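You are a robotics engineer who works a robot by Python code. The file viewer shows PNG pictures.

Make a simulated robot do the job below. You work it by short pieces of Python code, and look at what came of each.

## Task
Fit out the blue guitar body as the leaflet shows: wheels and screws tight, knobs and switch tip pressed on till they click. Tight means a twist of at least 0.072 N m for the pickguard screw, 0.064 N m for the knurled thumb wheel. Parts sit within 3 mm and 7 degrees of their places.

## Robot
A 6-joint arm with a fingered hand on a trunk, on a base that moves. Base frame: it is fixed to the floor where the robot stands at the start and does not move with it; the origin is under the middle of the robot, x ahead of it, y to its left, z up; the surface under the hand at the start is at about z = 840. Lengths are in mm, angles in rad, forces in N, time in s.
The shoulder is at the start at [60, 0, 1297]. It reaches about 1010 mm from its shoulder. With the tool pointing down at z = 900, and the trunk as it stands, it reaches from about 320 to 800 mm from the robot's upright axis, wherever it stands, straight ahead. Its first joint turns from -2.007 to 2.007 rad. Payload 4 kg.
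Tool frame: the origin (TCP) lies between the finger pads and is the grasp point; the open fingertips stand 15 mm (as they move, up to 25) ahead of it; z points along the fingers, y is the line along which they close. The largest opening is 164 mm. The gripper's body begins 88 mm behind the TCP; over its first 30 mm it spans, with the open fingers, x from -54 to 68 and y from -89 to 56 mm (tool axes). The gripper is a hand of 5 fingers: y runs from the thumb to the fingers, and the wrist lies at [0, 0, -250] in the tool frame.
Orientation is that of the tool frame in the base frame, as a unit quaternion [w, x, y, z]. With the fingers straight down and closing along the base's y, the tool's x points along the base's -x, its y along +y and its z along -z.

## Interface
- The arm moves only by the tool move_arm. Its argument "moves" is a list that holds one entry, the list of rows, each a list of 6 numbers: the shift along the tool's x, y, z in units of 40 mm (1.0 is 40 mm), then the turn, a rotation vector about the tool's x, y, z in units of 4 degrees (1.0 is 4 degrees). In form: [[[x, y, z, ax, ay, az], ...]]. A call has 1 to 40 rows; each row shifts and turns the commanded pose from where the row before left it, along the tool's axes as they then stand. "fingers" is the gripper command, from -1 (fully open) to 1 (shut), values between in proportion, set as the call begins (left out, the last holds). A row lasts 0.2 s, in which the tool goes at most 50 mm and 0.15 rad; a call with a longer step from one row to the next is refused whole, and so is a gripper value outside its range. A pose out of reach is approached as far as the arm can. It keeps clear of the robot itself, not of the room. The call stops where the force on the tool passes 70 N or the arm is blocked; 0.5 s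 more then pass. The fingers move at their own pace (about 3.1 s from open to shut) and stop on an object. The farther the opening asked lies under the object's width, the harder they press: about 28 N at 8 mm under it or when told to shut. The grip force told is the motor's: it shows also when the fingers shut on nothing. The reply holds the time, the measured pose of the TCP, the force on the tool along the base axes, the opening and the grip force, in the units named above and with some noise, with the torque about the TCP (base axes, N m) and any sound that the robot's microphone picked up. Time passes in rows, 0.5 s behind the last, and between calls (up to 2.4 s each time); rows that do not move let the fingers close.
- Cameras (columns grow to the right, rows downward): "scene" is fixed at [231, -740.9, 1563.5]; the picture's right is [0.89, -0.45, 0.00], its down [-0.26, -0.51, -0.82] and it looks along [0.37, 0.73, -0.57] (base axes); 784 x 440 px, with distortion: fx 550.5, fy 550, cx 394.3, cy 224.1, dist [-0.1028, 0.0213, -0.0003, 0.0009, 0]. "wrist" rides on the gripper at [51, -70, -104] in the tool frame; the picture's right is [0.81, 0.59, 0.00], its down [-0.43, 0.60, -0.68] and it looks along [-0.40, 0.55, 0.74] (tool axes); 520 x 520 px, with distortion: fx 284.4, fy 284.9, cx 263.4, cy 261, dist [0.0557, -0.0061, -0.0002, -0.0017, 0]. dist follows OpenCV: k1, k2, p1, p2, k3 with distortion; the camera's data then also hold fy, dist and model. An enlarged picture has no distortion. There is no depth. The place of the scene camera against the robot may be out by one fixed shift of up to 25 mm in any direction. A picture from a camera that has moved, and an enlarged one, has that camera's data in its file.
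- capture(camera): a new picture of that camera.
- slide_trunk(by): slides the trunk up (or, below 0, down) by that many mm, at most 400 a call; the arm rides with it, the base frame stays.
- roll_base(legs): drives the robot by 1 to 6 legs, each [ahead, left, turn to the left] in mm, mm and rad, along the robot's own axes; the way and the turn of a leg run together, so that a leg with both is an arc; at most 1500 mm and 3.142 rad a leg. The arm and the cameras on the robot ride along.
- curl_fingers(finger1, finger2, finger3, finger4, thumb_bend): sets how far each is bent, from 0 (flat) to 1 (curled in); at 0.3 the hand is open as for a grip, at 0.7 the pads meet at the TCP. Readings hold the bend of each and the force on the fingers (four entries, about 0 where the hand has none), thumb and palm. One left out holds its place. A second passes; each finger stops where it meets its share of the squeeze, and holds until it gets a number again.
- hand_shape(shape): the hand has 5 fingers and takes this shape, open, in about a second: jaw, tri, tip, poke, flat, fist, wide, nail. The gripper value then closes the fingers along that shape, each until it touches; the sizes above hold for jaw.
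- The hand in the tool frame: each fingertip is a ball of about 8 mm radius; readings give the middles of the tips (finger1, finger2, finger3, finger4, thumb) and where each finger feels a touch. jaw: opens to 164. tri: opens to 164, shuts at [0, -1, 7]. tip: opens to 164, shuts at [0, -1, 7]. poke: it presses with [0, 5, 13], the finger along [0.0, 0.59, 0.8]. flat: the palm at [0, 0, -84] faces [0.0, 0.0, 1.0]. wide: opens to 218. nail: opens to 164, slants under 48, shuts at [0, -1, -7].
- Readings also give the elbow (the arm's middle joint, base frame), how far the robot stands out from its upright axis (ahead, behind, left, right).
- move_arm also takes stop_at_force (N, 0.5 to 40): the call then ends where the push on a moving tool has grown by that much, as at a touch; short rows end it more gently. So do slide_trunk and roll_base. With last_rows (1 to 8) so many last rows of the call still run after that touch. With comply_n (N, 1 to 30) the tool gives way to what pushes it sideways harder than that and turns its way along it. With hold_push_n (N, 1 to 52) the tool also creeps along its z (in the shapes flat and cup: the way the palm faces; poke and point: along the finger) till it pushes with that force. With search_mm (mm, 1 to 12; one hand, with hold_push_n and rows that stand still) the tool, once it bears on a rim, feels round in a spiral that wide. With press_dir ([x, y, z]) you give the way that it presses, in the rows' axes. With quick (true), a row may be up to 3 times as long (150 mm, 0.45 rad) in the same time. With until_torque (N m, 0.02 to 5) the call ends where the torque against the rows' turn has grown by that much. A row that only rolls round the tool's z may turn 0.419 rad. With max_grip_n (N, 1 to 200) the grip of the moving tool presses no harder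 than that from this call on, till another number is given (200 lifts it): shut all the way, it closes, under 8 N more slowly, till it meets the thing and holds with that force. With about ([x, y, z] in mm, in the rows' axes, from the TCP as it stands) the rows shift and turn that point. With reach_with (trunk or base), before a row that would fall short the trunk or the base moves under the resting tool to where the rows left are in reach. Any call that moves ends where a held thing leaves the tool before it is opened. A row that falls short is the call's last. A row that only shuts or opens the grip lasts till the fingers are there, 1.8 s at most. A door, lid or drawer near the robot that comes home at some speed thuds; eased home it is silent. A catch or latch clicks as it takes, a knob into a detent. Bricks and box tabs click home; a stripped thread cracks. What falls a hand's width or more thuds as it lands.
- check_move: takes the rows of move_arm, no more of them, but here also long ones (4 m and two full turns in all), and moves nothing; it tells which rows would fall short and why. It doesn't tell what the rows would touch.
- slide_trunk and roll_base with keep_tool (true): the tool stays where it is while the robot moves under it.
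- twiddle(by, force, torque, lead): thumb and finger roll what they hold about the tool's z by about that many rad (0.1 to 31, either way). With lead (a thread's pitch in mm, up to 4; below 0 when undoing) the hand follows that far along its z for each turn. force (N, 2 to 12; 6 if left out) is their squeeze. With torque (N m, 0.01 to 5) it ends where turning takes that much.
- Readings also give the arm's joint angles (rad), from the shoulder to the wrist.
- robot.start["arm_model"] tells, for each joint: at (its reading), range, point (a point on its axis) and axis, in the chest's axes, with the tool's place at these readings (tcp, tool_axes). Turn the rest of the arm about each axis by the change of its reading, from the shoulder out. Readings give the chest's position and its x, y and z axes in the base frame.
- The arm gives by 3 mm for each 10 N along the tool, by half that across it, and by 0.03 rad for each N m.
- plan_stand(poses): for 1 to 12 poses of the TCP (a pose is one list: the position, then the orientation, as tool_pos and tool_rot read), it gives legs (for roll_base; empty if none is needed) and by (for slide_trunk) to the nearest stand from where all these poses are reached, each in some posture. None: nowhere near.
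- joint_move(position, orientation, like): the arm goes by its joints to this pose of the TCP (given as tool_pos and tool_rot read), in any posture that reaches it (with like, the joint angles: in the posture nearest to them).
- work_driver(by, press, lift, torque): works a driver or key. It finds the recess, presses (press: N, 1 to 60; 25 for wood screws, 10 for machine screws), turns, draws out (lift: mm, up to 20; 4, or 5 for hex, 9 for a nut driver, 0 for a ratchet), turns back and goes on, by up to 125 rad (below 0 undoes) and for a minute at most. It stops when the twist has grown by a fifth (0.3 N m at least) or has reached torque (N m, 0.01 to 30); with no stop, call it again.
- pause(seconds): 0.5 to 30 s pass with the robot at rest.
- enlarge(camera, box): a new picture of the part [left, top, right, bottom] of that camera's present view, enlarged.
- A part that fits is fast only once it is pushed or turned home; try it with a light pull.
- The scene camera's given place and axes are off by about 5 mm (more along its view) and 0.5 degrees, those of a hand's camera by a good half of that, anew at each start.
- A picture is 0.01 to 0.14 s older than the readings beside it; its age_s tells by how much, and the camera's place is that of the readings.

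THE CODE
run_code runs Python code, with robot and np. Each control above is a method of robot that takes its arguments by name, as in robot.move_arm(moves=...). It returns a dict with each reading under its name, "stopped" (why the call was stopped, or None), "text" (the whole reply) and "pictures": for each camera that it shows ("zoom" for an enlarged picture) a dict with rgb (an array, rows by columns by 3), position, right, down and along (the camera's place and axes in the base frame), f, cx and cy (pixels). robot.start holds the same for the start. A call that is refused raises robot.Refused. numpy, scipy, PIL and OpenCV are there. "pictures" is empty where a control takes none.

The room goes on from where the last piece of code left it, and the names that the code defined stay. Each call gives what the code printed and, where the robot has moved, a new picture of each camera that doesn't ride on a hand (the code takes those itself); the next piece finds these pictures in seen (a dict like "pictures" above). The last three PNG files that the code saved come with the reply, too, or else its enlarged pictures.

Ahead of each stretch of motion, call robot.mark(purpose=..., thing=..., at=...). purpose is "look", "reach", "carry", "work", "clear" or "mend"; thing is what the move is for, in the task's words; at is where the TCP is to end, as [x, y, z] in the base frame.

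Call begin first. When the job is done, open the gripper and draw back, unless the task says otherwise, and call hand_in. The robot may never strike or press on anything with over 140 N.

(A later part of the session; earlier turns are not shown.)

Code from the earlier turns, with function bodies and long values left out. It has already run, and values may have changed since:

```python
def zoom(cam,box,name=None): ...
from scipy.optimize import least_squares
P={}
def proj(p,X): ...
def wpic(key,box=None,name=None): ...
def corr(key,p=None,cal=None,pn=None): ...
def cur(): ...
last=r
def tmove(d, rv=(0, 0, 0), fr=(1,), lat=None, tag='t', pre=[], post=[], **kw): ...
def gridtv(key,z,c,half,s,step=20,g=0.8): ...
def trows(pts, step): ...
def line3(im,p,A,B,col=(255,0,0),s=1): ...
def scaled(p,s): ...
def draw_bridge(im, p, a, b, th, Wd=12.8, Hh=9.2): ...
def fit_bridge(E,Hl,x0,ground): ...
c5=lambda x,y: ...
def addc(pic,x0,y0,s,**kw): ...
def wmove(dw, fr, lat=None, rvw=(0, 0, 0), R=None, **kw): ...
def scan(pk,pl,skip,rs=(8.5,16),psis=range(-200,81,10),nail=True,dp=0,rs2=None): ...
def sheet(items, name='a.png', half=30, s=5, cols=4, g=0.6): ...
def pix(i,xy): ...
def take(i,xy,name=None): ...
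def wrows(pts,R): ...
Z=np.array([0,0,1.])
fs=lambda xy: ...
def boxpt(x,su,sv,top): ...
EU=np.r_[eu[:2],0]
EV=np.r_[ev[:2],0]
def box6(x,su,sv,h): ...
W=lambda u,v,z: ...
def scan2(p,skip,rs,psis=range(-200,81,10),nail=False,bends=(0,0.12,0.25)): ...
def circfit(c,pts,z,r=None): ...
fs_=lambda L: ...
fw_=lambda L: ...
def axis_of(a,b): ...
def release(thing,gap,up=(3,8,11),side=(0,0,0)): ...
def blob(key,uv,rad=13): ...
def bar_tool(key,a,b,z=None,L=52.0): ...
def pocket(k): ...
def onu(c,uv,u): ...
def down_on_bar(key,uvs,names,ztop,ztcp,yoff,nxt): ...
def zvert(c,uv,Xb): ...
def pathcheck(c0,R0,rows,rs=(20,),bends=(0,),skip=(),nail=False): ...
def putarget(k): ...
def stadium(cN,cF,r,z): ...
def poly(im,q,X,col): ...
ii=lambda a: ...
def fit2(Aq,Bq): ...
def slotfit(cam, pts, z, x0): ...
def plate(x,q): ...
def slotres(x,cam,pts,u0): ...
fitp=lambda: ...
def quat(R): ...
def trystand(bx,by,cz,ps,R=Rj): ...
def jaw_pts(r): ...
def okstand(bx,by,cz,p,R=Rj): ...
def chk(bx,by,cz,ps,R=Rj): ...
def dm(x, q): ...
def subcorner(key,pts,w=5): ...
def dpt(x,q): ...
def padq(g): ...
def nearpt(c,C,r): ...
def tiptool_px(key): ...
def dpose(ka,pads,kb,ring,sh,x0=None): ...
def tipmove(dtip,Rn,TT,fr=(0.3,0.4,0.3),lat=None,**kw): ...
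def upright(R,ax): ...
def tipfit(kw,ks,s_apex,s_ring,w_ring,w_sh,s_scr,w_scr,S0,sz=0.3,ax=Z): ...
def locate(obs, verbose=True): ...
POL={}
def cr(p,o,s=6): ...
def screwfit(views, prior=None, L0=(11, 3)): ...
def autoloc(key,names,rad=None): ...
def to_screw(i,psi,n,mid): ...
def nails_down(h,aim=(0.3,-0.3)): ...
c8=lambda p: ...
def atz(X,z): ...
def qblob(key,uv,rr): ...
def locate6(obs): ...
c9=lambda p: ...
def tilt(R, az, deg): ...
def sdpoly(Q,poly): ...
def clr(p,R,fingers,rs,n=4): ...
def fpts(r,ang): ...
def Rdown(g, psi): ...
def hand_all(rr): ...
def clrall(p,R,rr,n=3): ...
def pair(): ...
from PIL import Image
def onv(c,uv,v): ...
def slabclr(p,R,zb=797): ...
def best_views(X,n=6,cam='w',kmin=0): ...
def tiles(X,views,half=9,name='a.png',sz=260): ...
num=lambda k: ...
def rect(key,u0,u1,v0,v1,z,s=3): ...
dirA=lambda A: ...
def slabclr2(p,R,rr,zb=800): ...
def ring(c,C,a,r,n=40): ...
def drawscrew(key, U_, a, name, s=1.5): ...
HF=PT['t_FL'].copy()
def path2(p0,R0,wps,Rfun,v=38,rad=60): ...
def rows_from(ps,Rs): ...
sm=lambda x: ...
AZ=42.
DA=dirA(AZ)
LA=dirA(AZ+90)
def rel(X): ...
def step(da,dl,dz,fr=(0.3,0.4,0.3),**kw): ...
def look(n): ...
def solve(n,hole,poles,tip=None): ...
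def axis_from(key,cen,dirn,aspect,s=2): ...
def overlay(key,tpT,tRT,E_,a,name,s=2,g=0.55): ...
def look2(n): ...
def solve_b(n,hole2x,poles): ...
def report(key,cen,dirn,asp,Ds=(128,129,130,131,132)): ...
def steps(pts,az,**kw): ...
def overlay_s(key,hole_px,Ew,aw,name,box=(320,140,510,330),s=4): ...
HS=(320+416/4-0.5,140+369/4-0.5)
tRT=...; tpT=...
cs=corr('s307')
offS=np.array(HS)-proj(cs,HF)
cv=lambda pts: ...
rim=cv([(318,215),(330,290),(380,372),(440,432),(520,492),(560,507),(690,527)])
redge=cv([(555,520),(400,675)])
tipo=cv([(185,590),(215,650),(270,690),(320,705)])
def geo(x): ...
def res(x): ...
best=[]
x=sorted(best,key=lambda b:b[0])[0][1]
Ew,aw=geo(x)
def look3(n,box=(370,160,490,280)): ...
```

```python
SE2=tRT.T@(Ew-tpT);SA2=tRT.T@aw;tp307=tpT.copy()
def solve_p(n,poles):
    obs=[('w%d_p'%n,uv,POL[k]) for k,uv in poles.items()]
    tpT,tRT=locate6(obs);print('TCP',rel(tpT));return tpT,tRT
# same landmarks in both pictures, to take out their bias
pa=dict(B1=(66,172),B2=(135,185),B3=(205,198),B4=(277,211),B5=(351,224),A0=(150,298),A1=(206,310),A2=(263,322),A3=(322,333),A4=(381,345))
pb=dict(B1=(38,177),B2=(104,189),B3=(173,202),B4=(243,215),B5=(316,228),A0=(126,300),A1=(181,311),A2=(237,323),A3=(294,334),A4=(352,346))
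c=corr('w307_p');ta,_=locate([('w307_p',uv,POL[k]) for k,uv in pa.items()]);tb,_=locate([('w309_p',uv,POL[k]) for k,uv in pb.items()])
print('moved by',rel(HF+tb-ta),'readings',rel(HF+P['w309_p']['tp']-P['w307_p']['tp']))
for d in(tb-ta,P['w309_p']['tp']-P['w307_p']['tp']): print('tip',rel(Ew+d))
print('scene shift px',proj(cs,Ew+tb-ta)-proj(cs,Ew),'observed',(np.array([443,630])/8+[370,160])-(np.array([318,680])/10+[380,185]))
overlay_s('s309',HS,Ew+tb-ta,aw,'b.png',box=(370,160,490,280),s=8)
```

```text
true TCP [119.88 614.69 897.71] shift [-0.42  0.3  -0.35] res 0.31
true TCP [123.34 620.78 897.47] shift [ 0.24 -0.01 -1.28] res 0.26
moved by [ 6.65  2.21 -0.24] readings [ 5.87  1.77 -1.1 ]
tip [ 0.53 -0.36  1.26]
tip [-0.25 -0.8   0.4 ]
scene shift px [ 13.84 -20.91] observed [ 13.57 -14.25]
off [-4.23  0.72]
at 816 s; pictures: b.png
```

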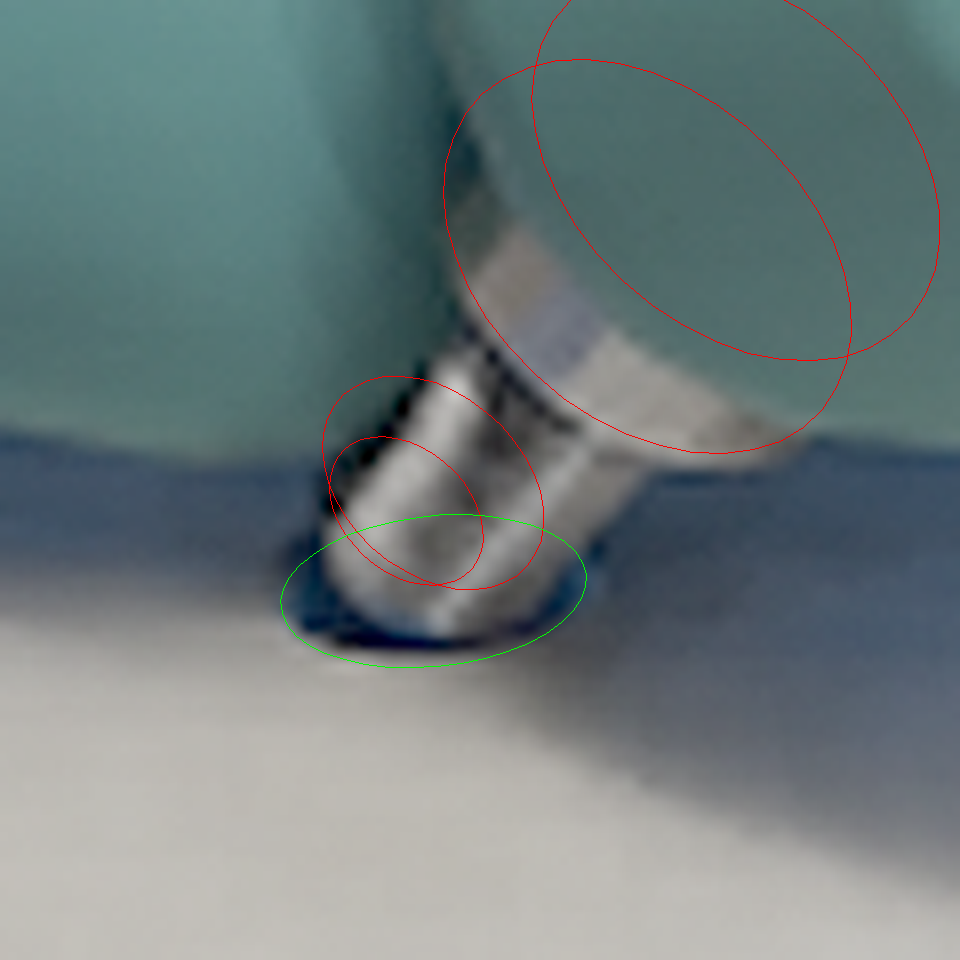

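```python
from scipy.spatial import ConvexHull
def fitscene(key,box,s,rim,edge,head_prior,x0,sd=1.0):
    cs=corr(key);offS=np.array(HS)-proj(cs,HF);cv=lambda pts:np.array(pts,float)/s+box[:2]-0.5-offS
    rim,edge=cv(rim),cv(edge)
    def geo(x):
        a=np.cos(x[4])*(np.cos(x[3])*DA+np.sin(x[3])*LA)-np.sin(x[4])*Z;return HF+x[0]*DA+x[1]*LA+x[2]*Z,a
    vd=(HF-cs['position']);vd/=np.linalg.norm(vd)
    def res(x):
        E,a=geo(x);r1=ring(cs,E-9.9*a,a,4.5,600);hull=ConvexHull(np.vstack([ring(cs,E,a,1.7,60),ring(cs,E-1.1*a,a,2.45,60),ring(cs,E-9.9*a,a,2.45,60)]))
        return np.r_[[np.linalg.norm(r1-p,axis=1).min() for p in rim],[(hull.equations[:,:2]@p+hull.equations[:,2]).max() for p in edge],(E-12*a-head_prior)@vd/sd]
    s_=min([least_squares(res,np.array(x0)+np.r_[0,0,0,da,de],x_scale=[1,1,1,.1,.1],jac='3-point',diff_step=None) for da in(-.3,0,.3) for de in(0,.15)],key=lambda s:s.cost)
    E,a=geo(s_.x);print('cost %.1f'%s_.cost,'end',rel(E),'head',rel(E-12*a),'az %.0f (table %.0f) elev %.0f'%(np.degrees(s_.x[3]),AZ+np.degrees(s_.x[3]),np.degrees(s_.x[4])));return E,a
tpT=tp307+tb-ta
hp=Ew-12*aw+tb-ta
E2,a2=fitscene('s309',(370,160),8,[(447,235),(462,300),(510,365),(560,410),(640,455),(690,468),(755,468)],[(640,480),(545,595),(328,545),(345,590),(385,622),(440,636),(500,622)],hp,[0,0,0.8,-1,0.85])
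overlay_s('s309',HS,E2,a2,'b.png',box=(370,160,490,280),s=8)
```

```text
cost 0.8 end [-0.42 -0.52  0.65] head [-4.13  6.2   9.87] az -61 (table -19) elev 50
off [-4.23  0.72]
at 816 s; pictures: b.png
```

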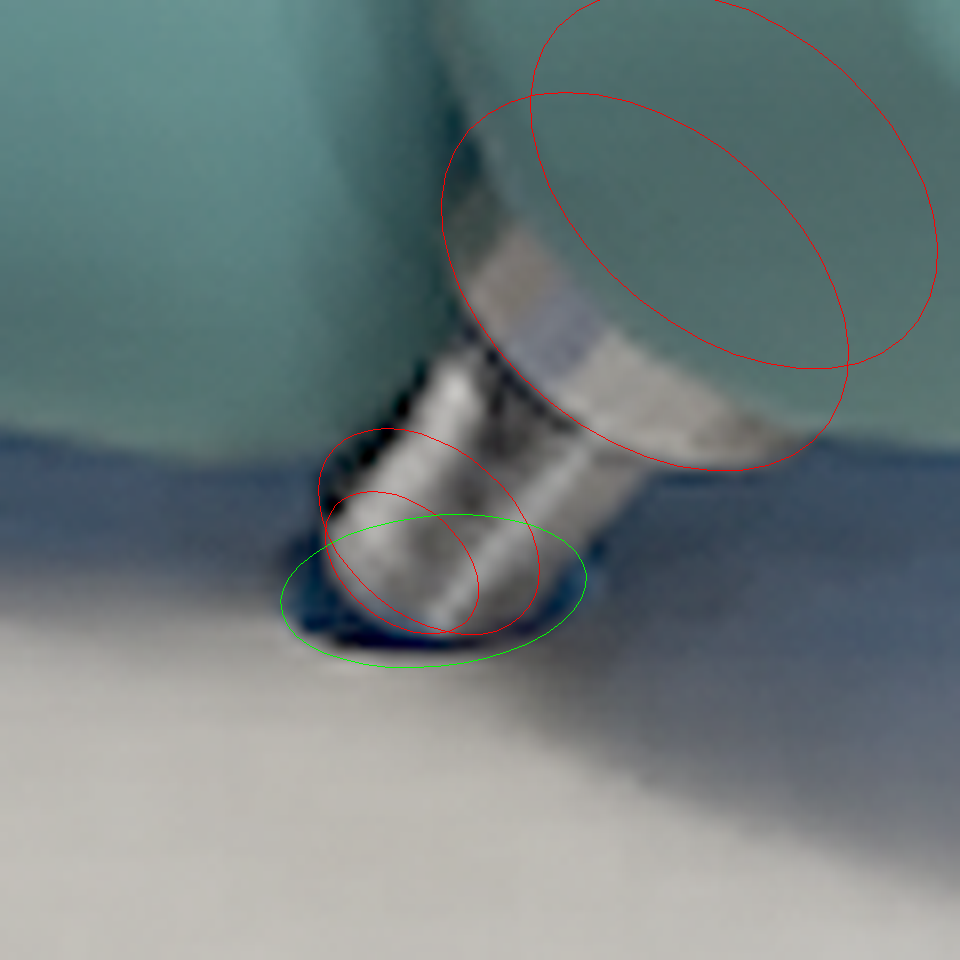

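```python
robot.mark(purpose='mend',thing='pickguard screw',at=[float(a) for a in tpT+6*dirA(-19)-1.7*Z])
steps([(0.4,-0.6,0.25),(0.9,-1.2,0.5),(1.6,-1.6,0.6),(2.4,-1.7,0.6),(3.2,-1.7,0.6)],-19,stop_at_force=3.0,tag='in and over',still=2)
look3(310)
```

```text
in and over t 818.1 pos [511.3, 376.2, 897.9] psi -123.6 zaxis [-0.119, -0.411, -0.904] F [0.3, -1.2, 0.6] T [0.02, 0.01, 0.02] gap 100.0 grip 0.1 ff [0.0, 0.0, 0.0, 0.1, 0.1, 0.0] stopped None
    > mean force: [0.45, -0.62, -0.07]
    > joints allow a turn about the tool's z of: [1.222, -4.712]
[[111.4, -35.4, -10.2], [4.9, 7.4, -8.7], [-6.8, 7.6, -7.9], [-107.6, -36.2, -8.8], [-0.7, -7.3, -9.1]] hole in wrist [377.2  556.83] in scene [432. 578.]
at 819 s; pictures: scene, c.png, a.png, b.png
```

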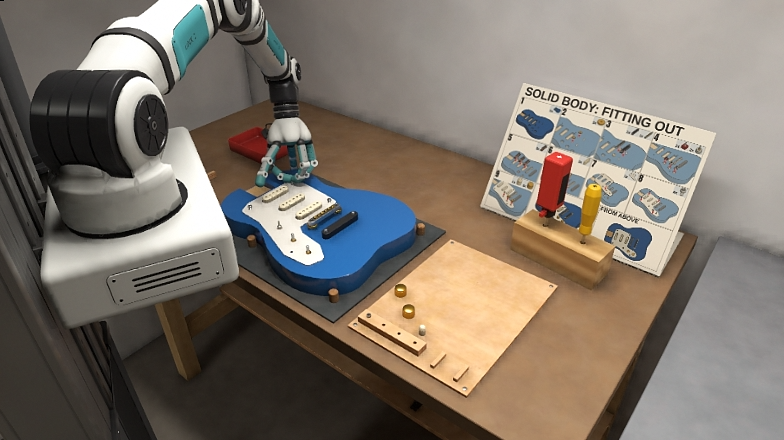

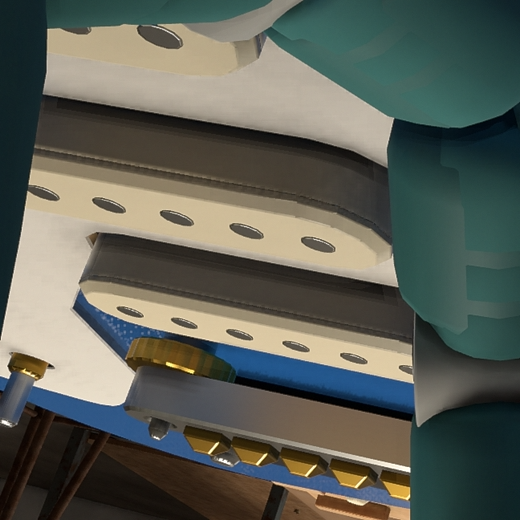

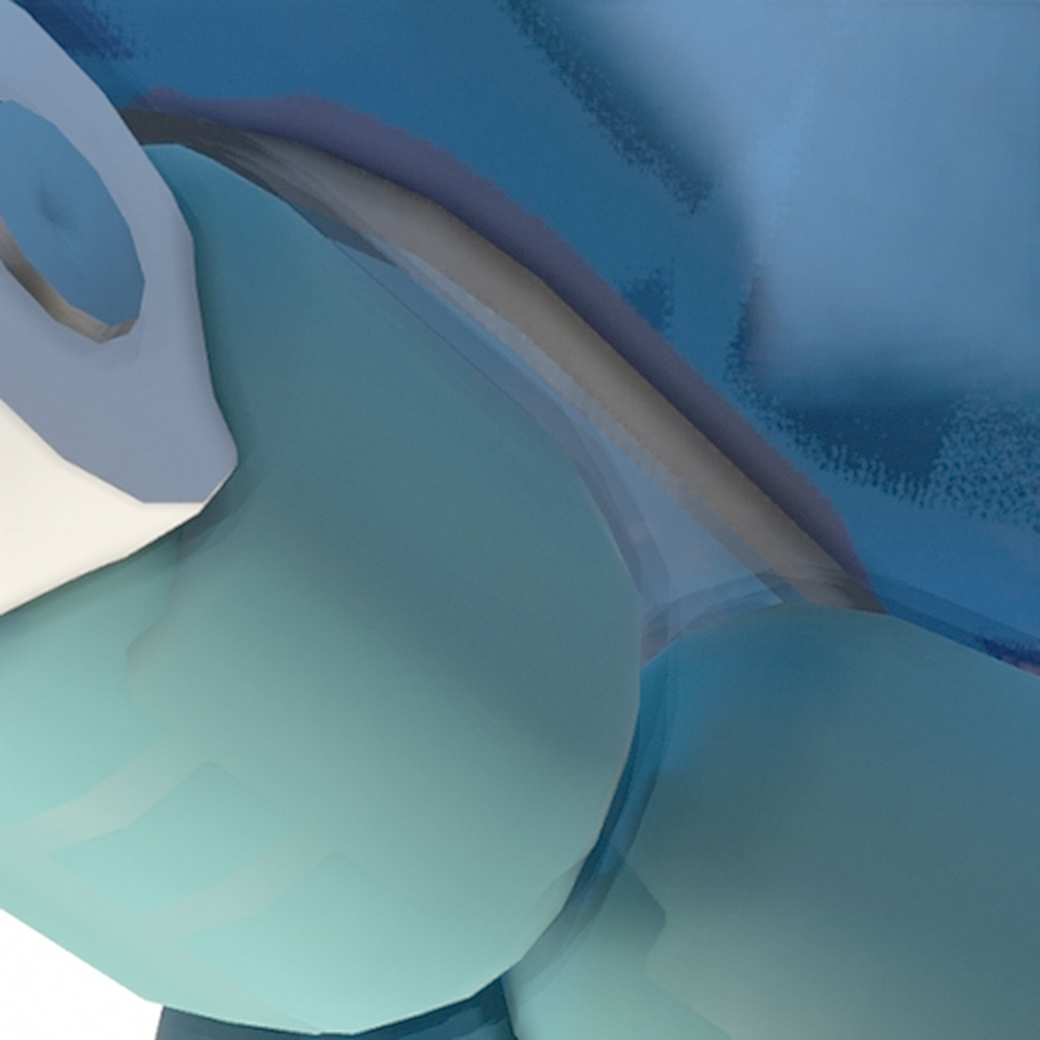

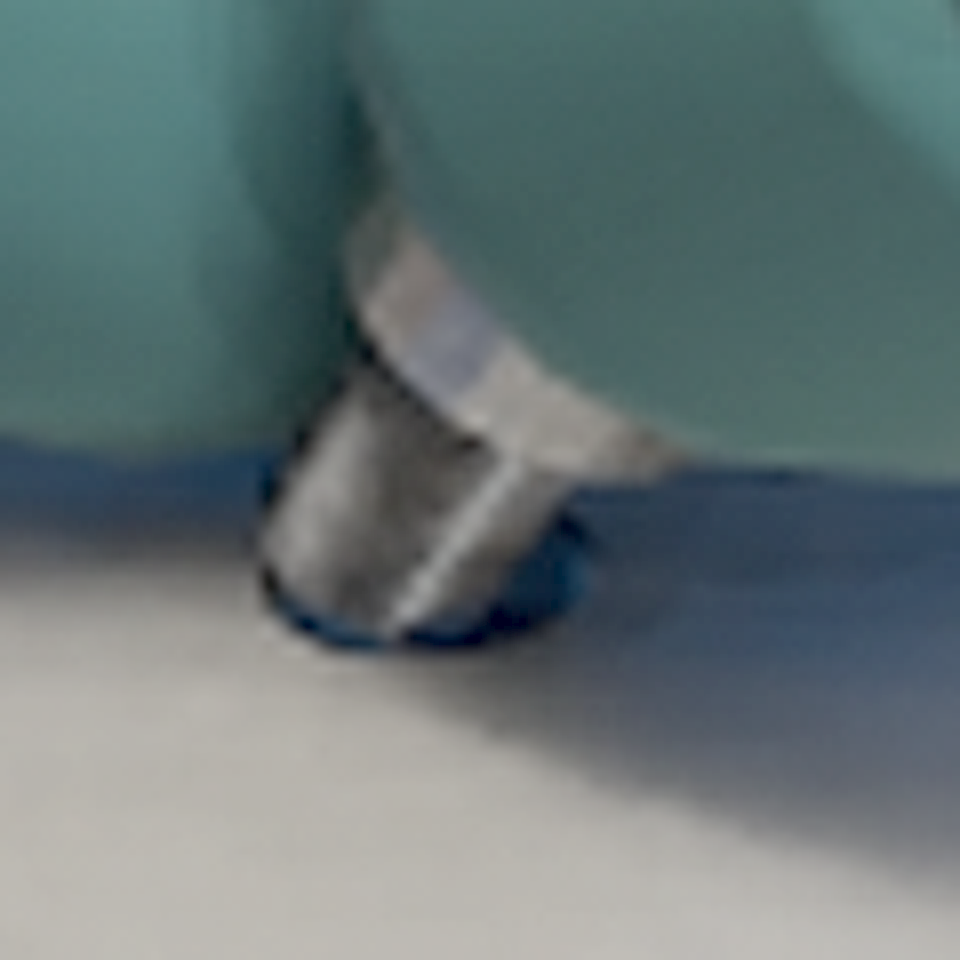

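```python
pc=dict(B1=(42,193),B2=(108,205),B3=(176,218),B4=(246,231),B5=(318,245),A0=(129,311),A1=(184,323),A2=(239,334),A3=(296,346),A4=(353,358))
tc,_=locate([('w310_p',uv,POL[k]) for k,uv in pc.items()]);print('moved',rel(HF+tc-tb),'readings',rel(HF+P['w310_p']['tp']-P['w309_p']['tp']))
tpT=tp307+tc-ta;hp=E2-12*a2+tc-tb;print('head prior',rel(hp))
E3,a3=fitscene('s310',(370,160),8,[(347,262),(365,325),(410,385),(460,425),(530,465),(580,480),(645,480)],[(570,490),(490,595),(345,385),(265,535),(290,598),(335,625),(385,640),(440,625)],hp,[0,-1,0,-1,0.95])
overlay_s('s310',HS,E3,a3,'b.png',box=(370,160,490,280),s=8)
ft=np.array(last['fingertips'])
for n,i in(('f2',1),('f3',2),('th',4)): print(n,rel(tpT+tRT@ft[i]))
```

```text
true TCP [126.1  620.74 896.38] shift [-0.79 -0.16  0.29] res 0.27
moved [ 2.02 -1.87 -1.1 ] readings [ 1.78 -0.33 -1.  ]
head prior [-2.11  4.33  8.77]
cost 2.2 end [ 2.25 -1.58 -0.87] head [-2.15  4.2   8.68] az -53 (table -11) elev 53
off [-4.23  0.72]
f2 [ 7.5  11.72 12.43]
f3 [-2.94  8.17 16.4 ]
th [ 7.09 -4.   12.94]
at 819 s; pictures: b.png
```

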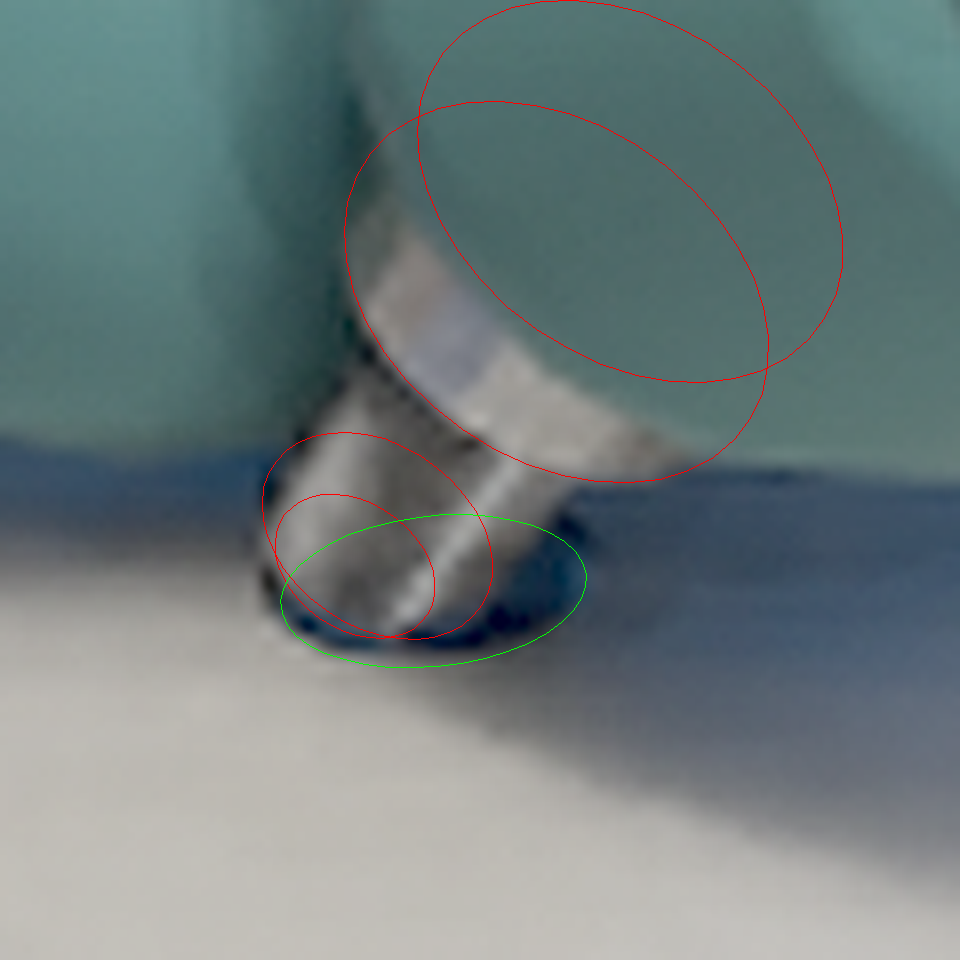

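```python
steps([(0.6,-0.4),(1.3,-0.8),(2.1,-1.0),(2.9,-1.0)],-10,stop_at_force=3.0,tag='over',still=2)
look3(311)
```

```text
over t 820.5 pos [509.0, 378.3, 896.9] psi -123.6 zaxis [-0.119, -0.411, -0.904] F [-0.1, -0.4, -0.1] T [0.04, -0.03, -0.01] gap 100.0 grip 0.1 ff [0.1, 0.0, 0.1, 0.0, 0.0, 0.0] stopped stopped in row 5: the force on the tool changed by as much as was asked; the commanded pose now lies on the row's line, as far along as the tool got
    > joints allow a turn about the tool's z of: [1.222, -4.712]
    > stopped in row 5: the force on the tool changed by as much as was asked; the commanded pose now lies on the row's line, as far along as the tool got
[[111.4, -35.4, -10.2], [3.9, 7.7, -8.4], [-7.4, 7.7, -8.1], [-107.6, -36.2, -8.8], [-0.7, -7.3, -9.1]] hole in wrist [420.15 599.58] in scene [432. 578.]
at 820 s; pictures: scene, c.png, a.png, b.png
```

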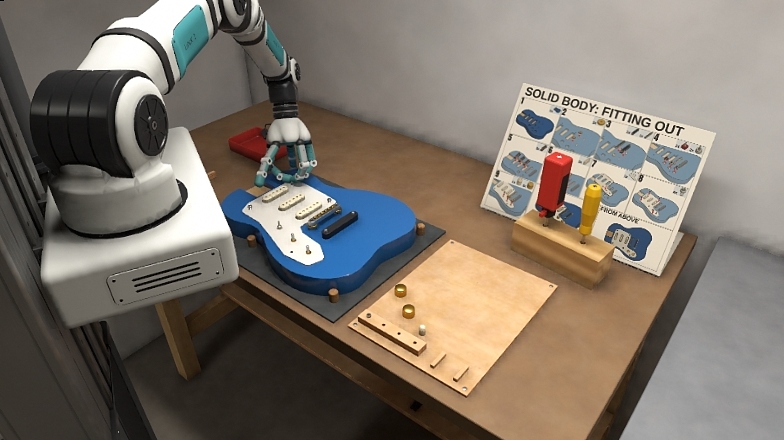

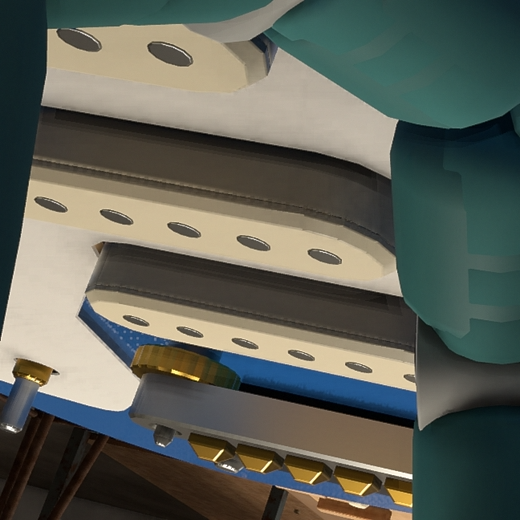

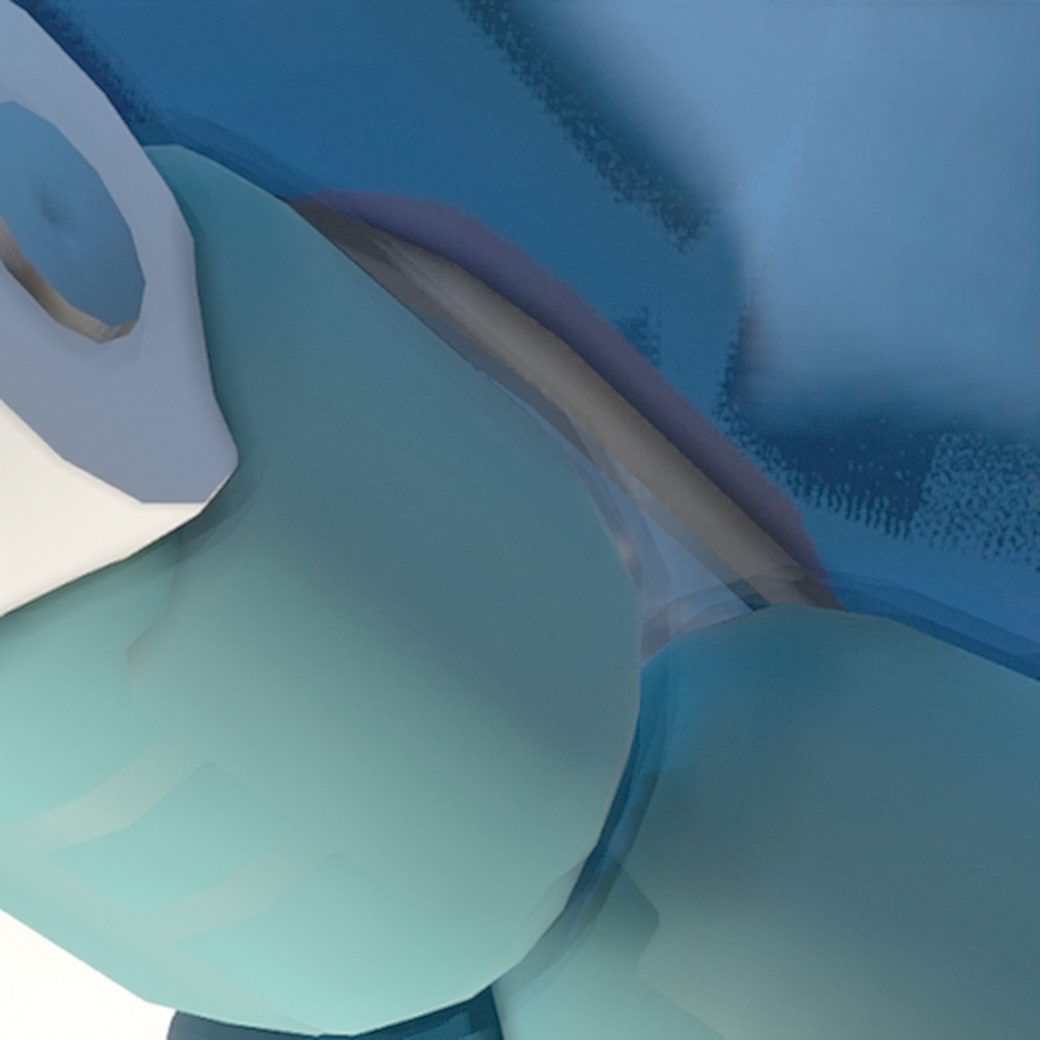

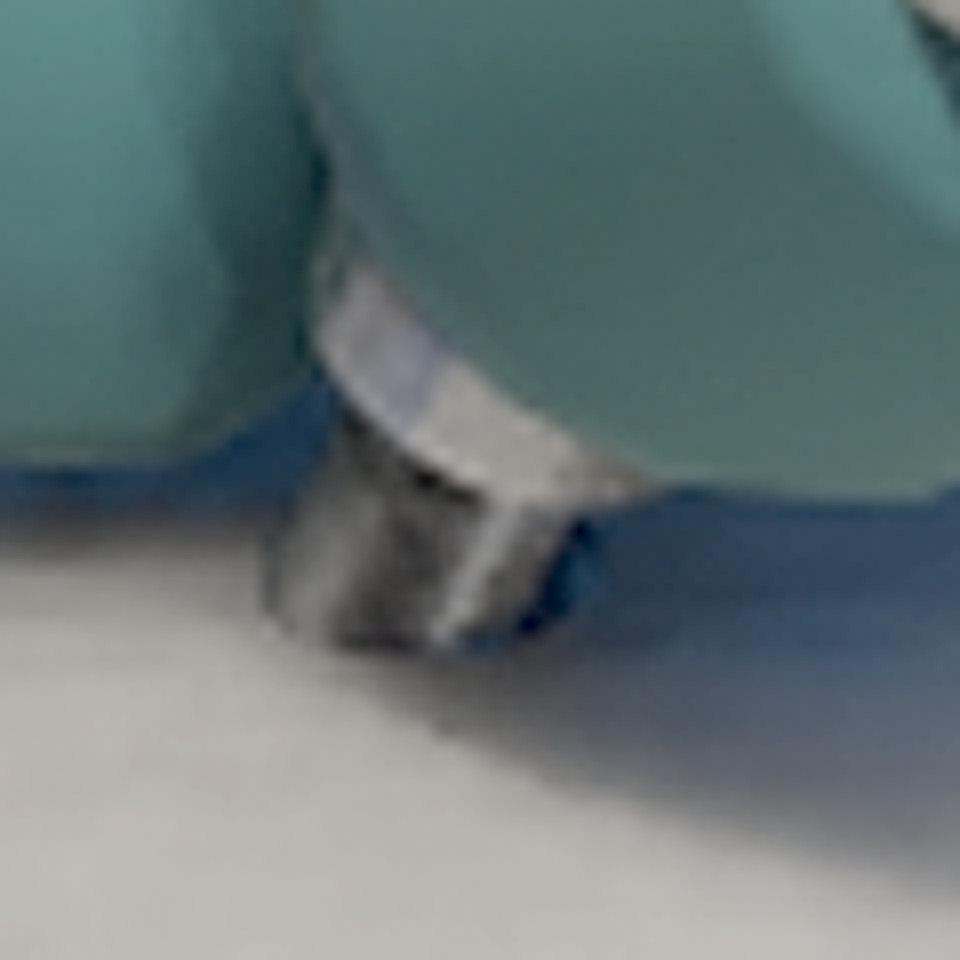

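```python
pd=dict(B1=(50,205),B2=(116,217),B3=(184,230),B4=(253,243),B5=(325,256),A0=(135,320),A1=(190,332),A2=(245,343),A3=(301,355),A4=(358,367))
td,_=locate([('w311_p',uv,POL[k]) for k,uv in pd.items()]);print('moved',rel(HF+td-tc),'readings',rel(HF+P['w311_p']['tp']-P['w310_p']['tp']))
tpT=tp307+td-ta
def fit2(key,box,s,rim,edge,x0,sd=0.35):
    # the shank passes through the hole's mouth
    cs=corr(key);offS=np.array(HS)+[0.7,-1.2]-proj(cs,HF);cv=lambda pts:np.array(pts,float)/s+box[:2]-0.5-offS
    rim,edge=cv(rim),cv(edge)
    def geo(x):
        a=x[3]*DA+x[4]*LA-Z;a/=np.linalg.norm(a);return HF+x[0]*DA+x[1]*LA+x[2]*a,a
    def res(x):
        E,a=geo(x);r1=ring(cs,E-9.9*a,a,4.5,800);hull=ConvexHull(np.vstack([ring(cs,E+3*a,a,2.45,60),ring(cs,E-9.9*a,a,2.45,60)]))
        return np.r_[[np.linalg.norm(r1-p,axis=1).min() for p in rim],[(hull.equations[:,:2]@p+hull.equations[:,2]).max() for p in edge],x[0]/sd]
    out=[least_squares(res,np.array(x0)+np.r_[0,0,0,da,0],x_scale=[1,1,1,.1,.1],jac='3-point') for da in(-.3,0,.3)]
    for s_ in sorted(out,key=lambda s:-s.cost):
        E,a=geo(s_.x);print('cost %.1f'%s_.cost,'end',rel(E),'head',rel(E-12*a),'table az %.0f elev %.0f'%(np.degrees(np.arctan2(a@EV,a@EU)),np.degrees(np.arcsin(-a[2]))))
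    return E,a
E4,a4=fit2('s311',(370,160),8,[(313,320),(330,375),(375,425),(430,468),(490,492),(550,503),(610,503)],[(335,420),(285,540),(570,515),(515,620)],[0,-0.3,1.5,0.2,-0.4])
overlay_s('s311',np.array(HS)+[0.7,-1.2],E4,a4,'b.png',box=(370,160,490,280),s=8)
ft=np.array(last['fingertips'])
for n,i in(('f2',1),('f3',2),('th',4)): print(n,rel(tpT+tRT@ft[i]))
```

```text
true TCP [127.83 620.06 895.61] shift [-0.33  0.3   0.07] res 0.21
moved [ 0.83 -1.66 -0.77] readings [ 1.34 -2.81 -1.  ]
cost 0.7 end [ 0.57 -1.25 -1.34] head [-3.77  3.23  8.92] table az -4 elev 59
cost 0.6 end [ 0.42 -1.04 -0.89] head [-4.3   3.27  9.26] table az -0 elev 58
cost 0.6 end [ 0.15 -0.78 -0.29] head [-5.04  3.32  9.72] table az 4 elev 57
off [-3.53 -0.48]
f2 [ 7.26 10.03 11.83]
f3 [-2.57  6.4  16.07]
th [ 7.92 -5.66 12.17]
at 820 s; pictures: b.png
```

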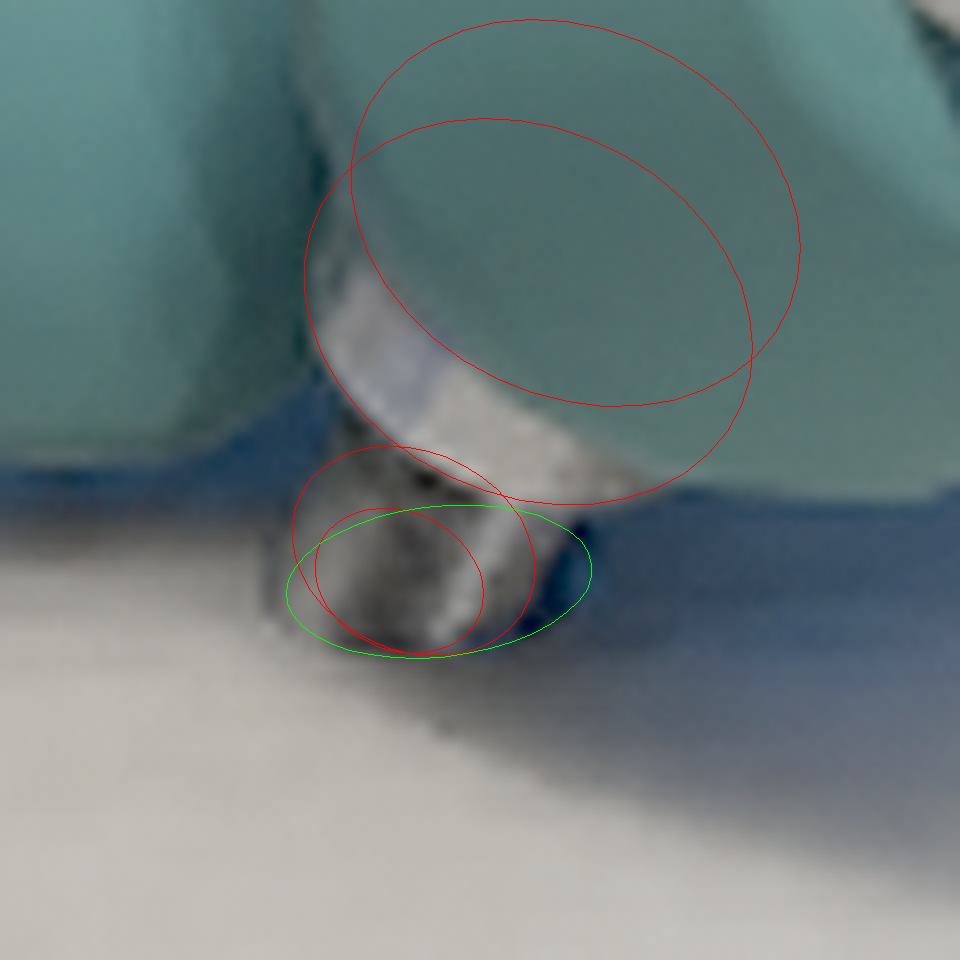

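```python
steps([(0.7,0.2),(1.5,0.4),(2.3,0.5),(3.1,0.5)],3,stop_at_force=4.0,tag='over',still=2)
look3(312)
```

```text
over t 821.9 pos [508.0, 380.9, 898.3] psi -123.6 zaxis [-0.119, -0.411, -0.904] F [1.1, -0.6, 1.0] T [-0.02, -0.02, 0.02] gap 100.0 grip 1.2 ff [0.1, 0.0, 2.1, 0.1, 0.1, 0.1] stopped None
    > mean force: [0.64, -0.02, 1.13]
    > touch: [-, -, [-4.5, 6.5, -2.1], -, -]
    > joints allow a turn about the tool's z of: [1.222, -4.712]
[[111.4, -35.4, -10.2], [3.9, 7.7, -8.4], [-7.4, 7.7, -8.1], [-107.6, -36.2, -8.8], [-0.7, -7.3, -9.1]] hole in wrist [432.45 635.07] in scene [432. 578.]
at 822 s; pictures: scene, c.png, a.png, b.png
```

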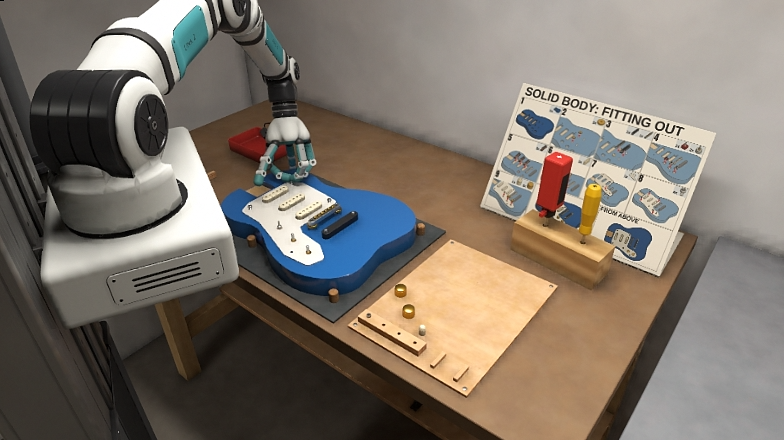

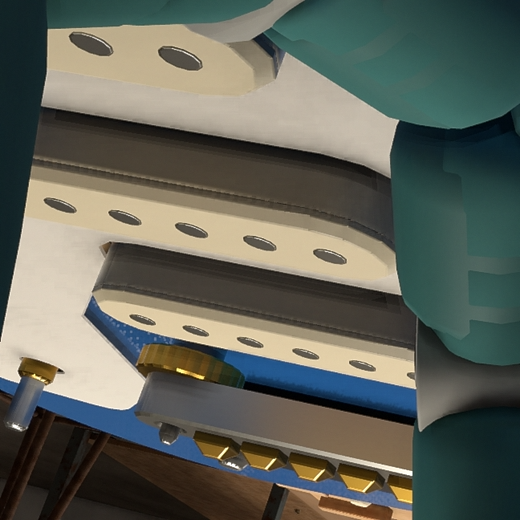

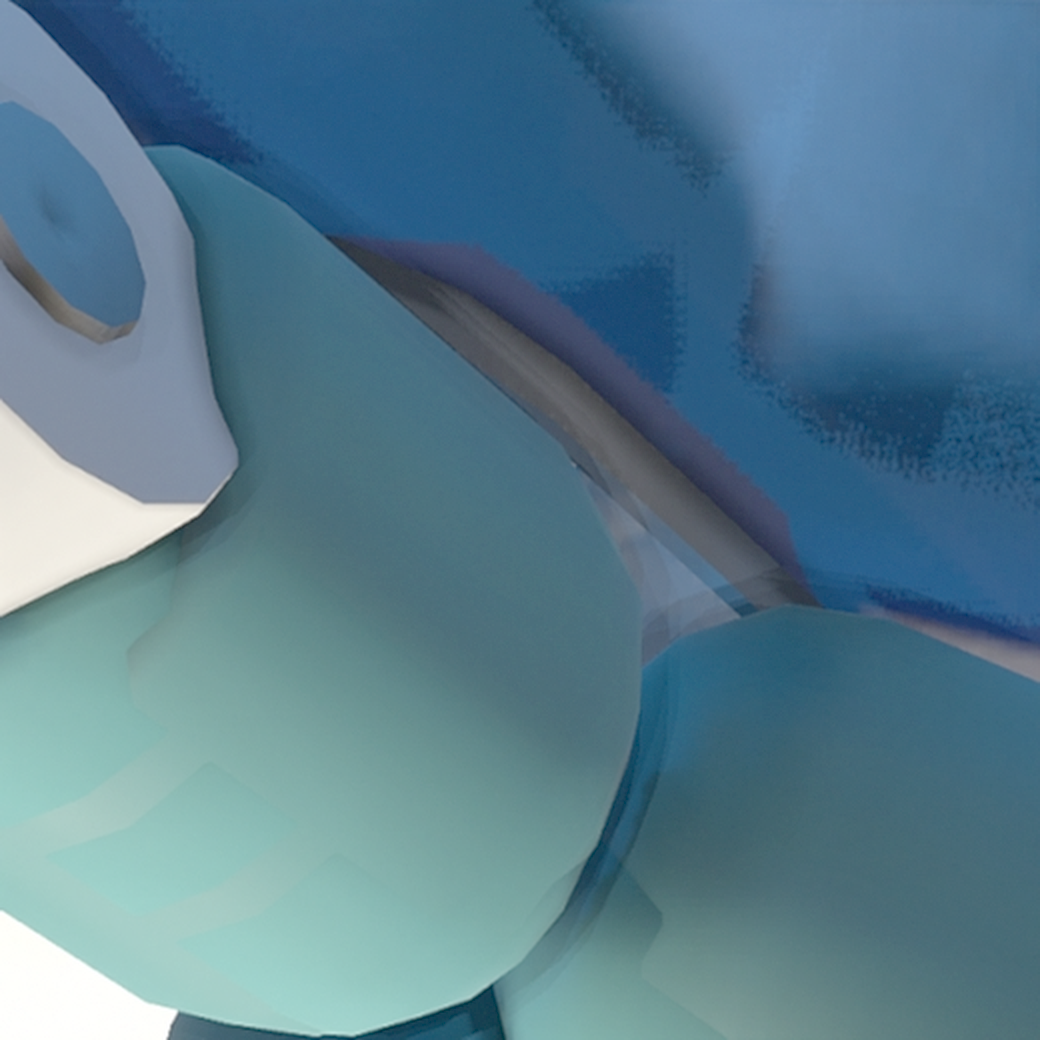

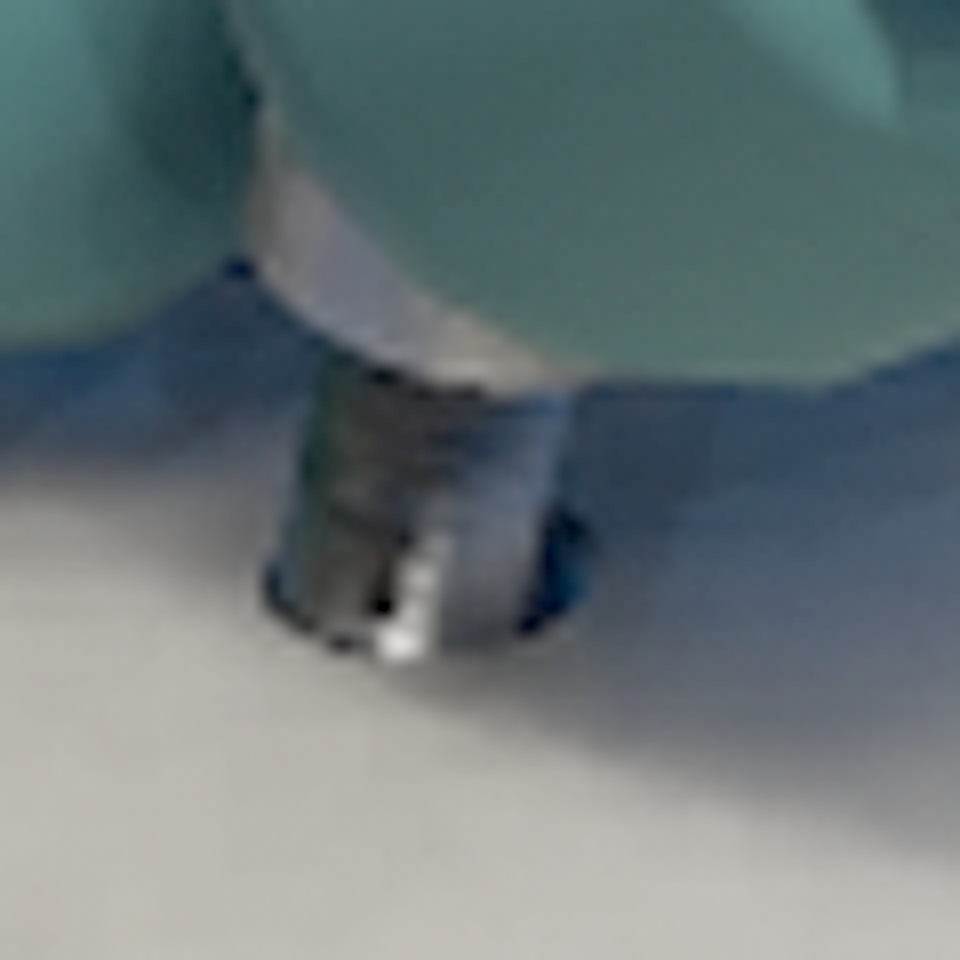

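```python
pe=dict(B1=(59,205),B2=(124,217),B3=(191,230),B4=(260,243),B5=(330,256),A0=(142,319),A1=(196,331),A2=(251,342),A3=(306,354),A4=(362,366))
te,_=locate([('w312_p',uv,POL[k]) for k,uv in pe.items()]);print('moved',rel(HF+te-td),'readings',rel(HF+P['w312_p']['tp']-P['w311_p']['tp']))
tpT=tp307+te-ta
E5,a5=fit2('s312',(370,160),8,[(243,215),(255,270),(310,325),(380,365),(450,385),(510,393),(560,385)],[(322,350),(280,560),(572,400),(530,600)],[0,-0.3,1.5,0.1,-0.2])
overlay_s('s312',np.array(HS)+[0.7,-1.2],E5,a5,'b.png',box=(370,160,490,280),s=8)
ft=np.array(last['fingertips'])
for n,i in(('f2',1),('f3',2),('th',4)): print(n,rel(tpT+tRT@ft[i]))
print('touch',rel(tpT+tRT@np.array([-4.5,6.5,-2.1])),'TCP',rel(tpT),'reading',rel(cur()[0]))
ims=[zoom('scene',(287,183,293,187)) for i in range(6)];print(ims[0]['f'],ims[0]['rgb'].shape)
p=dict(ims[0]);p['rgb']=np.mean([i['rgb'] for i in ims],0).astype(np.uint8);uv=proj(corr('s312',p),HF);x,y=int(uv[0]),int(uv[1])
im=Image.fromarray(p['rgb']).crop((x-45,y-45,x+35,y+25)).resize((960,840),Image.LANCZOS);Image.fromarray(np.clip((np.array(im)/255.)**0.6*255,0,255).astype(np.uint8)).save('a.png')
```

```text
true TCP [130.99 620.83 896.94] shift [ 0.13 -0.26  0.43] res 0.17
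moved [ 2.86 -1.55  1.33] readings [ 2.2  -1.71  1.4 ]
cost 0.4 end [ 0.12 -1.32 -2.51] head [-0.43  1.97  9.01] table az -39 elev 74
cost 0.3 end [ 0.23 -1.11 -1.89] head [-1.15  2.01  9.61] table az -24 elev 73
cost 0.2 end [ 0.24 -1.01 -1.59] head [-1.5   2.03  9.88] table az -18 elev 73
off [-3.53 -0.48]
f2 [10.12  8.48 13.16]
f3 [ 0.29  4.86 17.4 ]
th [10.78 -7.21 13.51]
touch [ 0.58  4.69 10.64] TCP [ 5.42 -0.01  6.02] reading [5.23 1.09 7.  ]
8121.7 (443, 784, 3)
at 822 s; pictures: b.png, a.png
```

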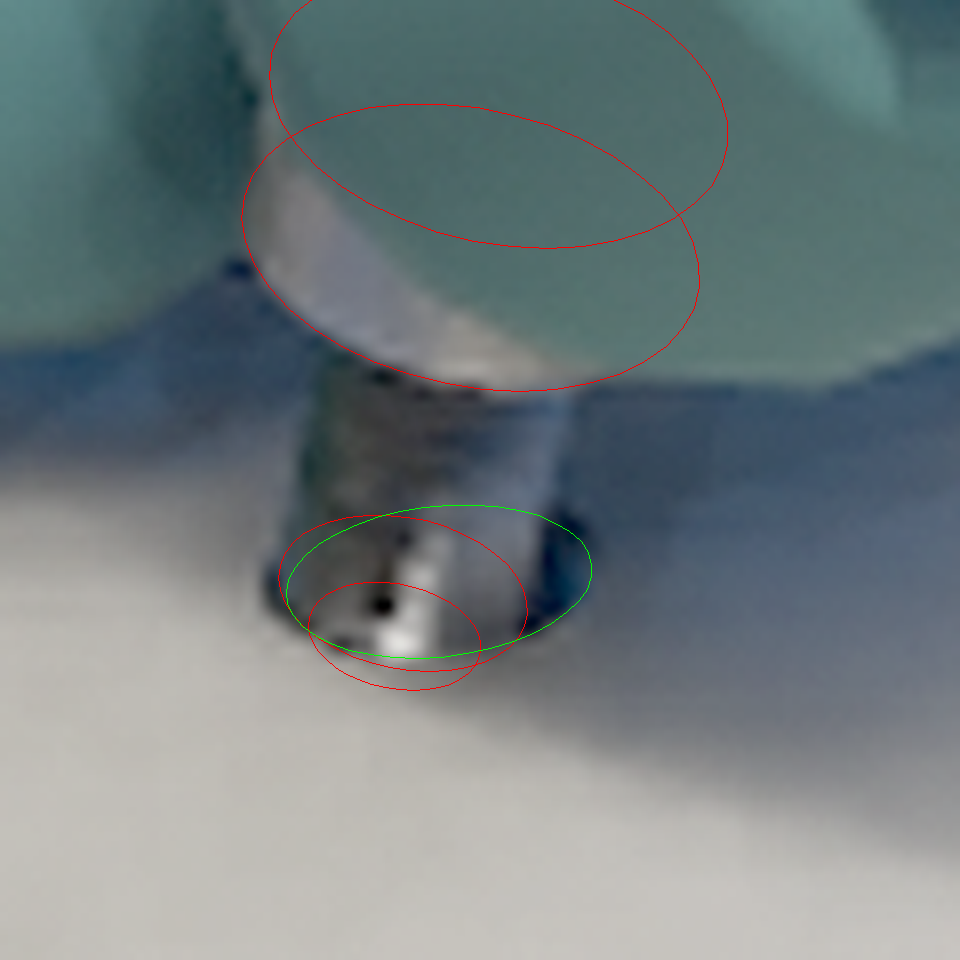

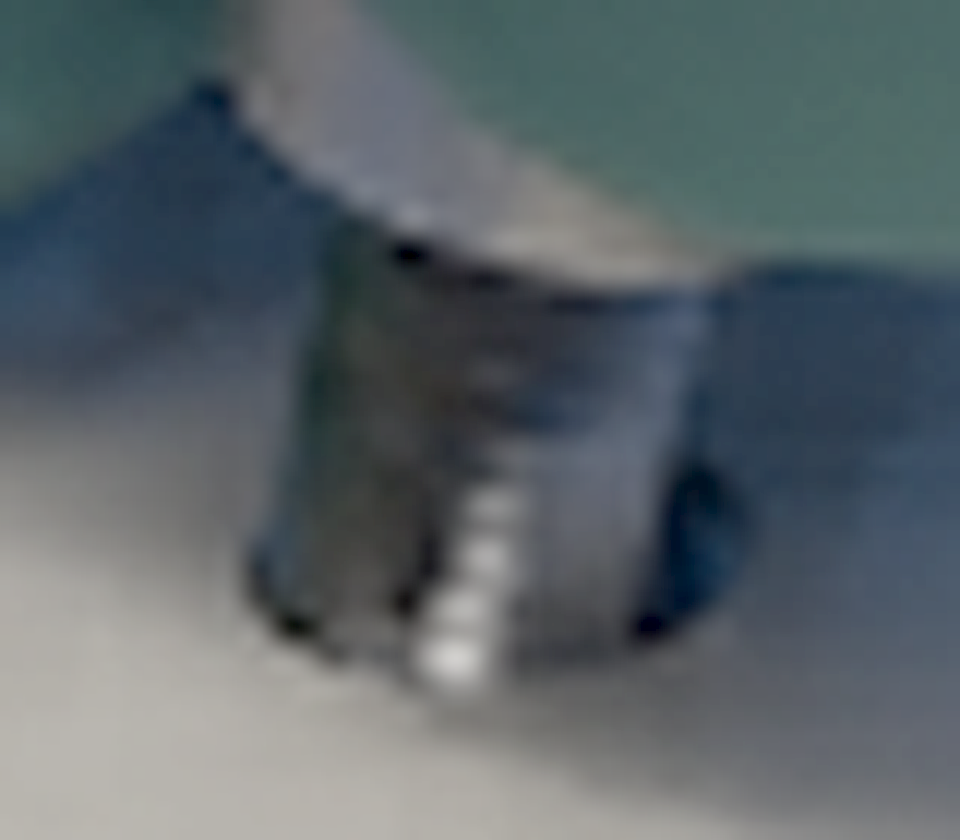

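```python
steps([(0.7,0),(1.4,0),(2.1,-0.1),(2.7,-0.2)],-36,stop_at_force=4.0,tag='over',still=2)
look3(313)
```

```text
over t 823.2 pos [507.5, 382.5, 898.3] psi -123.6 zaxis [-0.119, -0.411, -0.904] F [1.1, -0.5, 1.6] T [-0.01, -0.01, -0.04] gap 100.0 grip 1.2 ff [0.0, 0.0, 2.3, 0.1, 0.1, 0.0] stopped None
    > mean force: [0.55, 0.08, 1.57]
    > touch: [-, -, [-4.1, 6.3, -1.8], -, -]
    > joints allow a turn about the tool's z of: [1.222, -4.712]
[[111.4, -35.4, -10.2], [5.1, 7.1, -7.9], [-7.4, 7.7, -8.1], [-107.6, -36.2, -8.8], [-0.7, -7.3, -9.1]] hole in wrist [485.07 643.14] in scene [432. 578.]
at 823 s; pictures: scene, c.png, a.png, b.png
```

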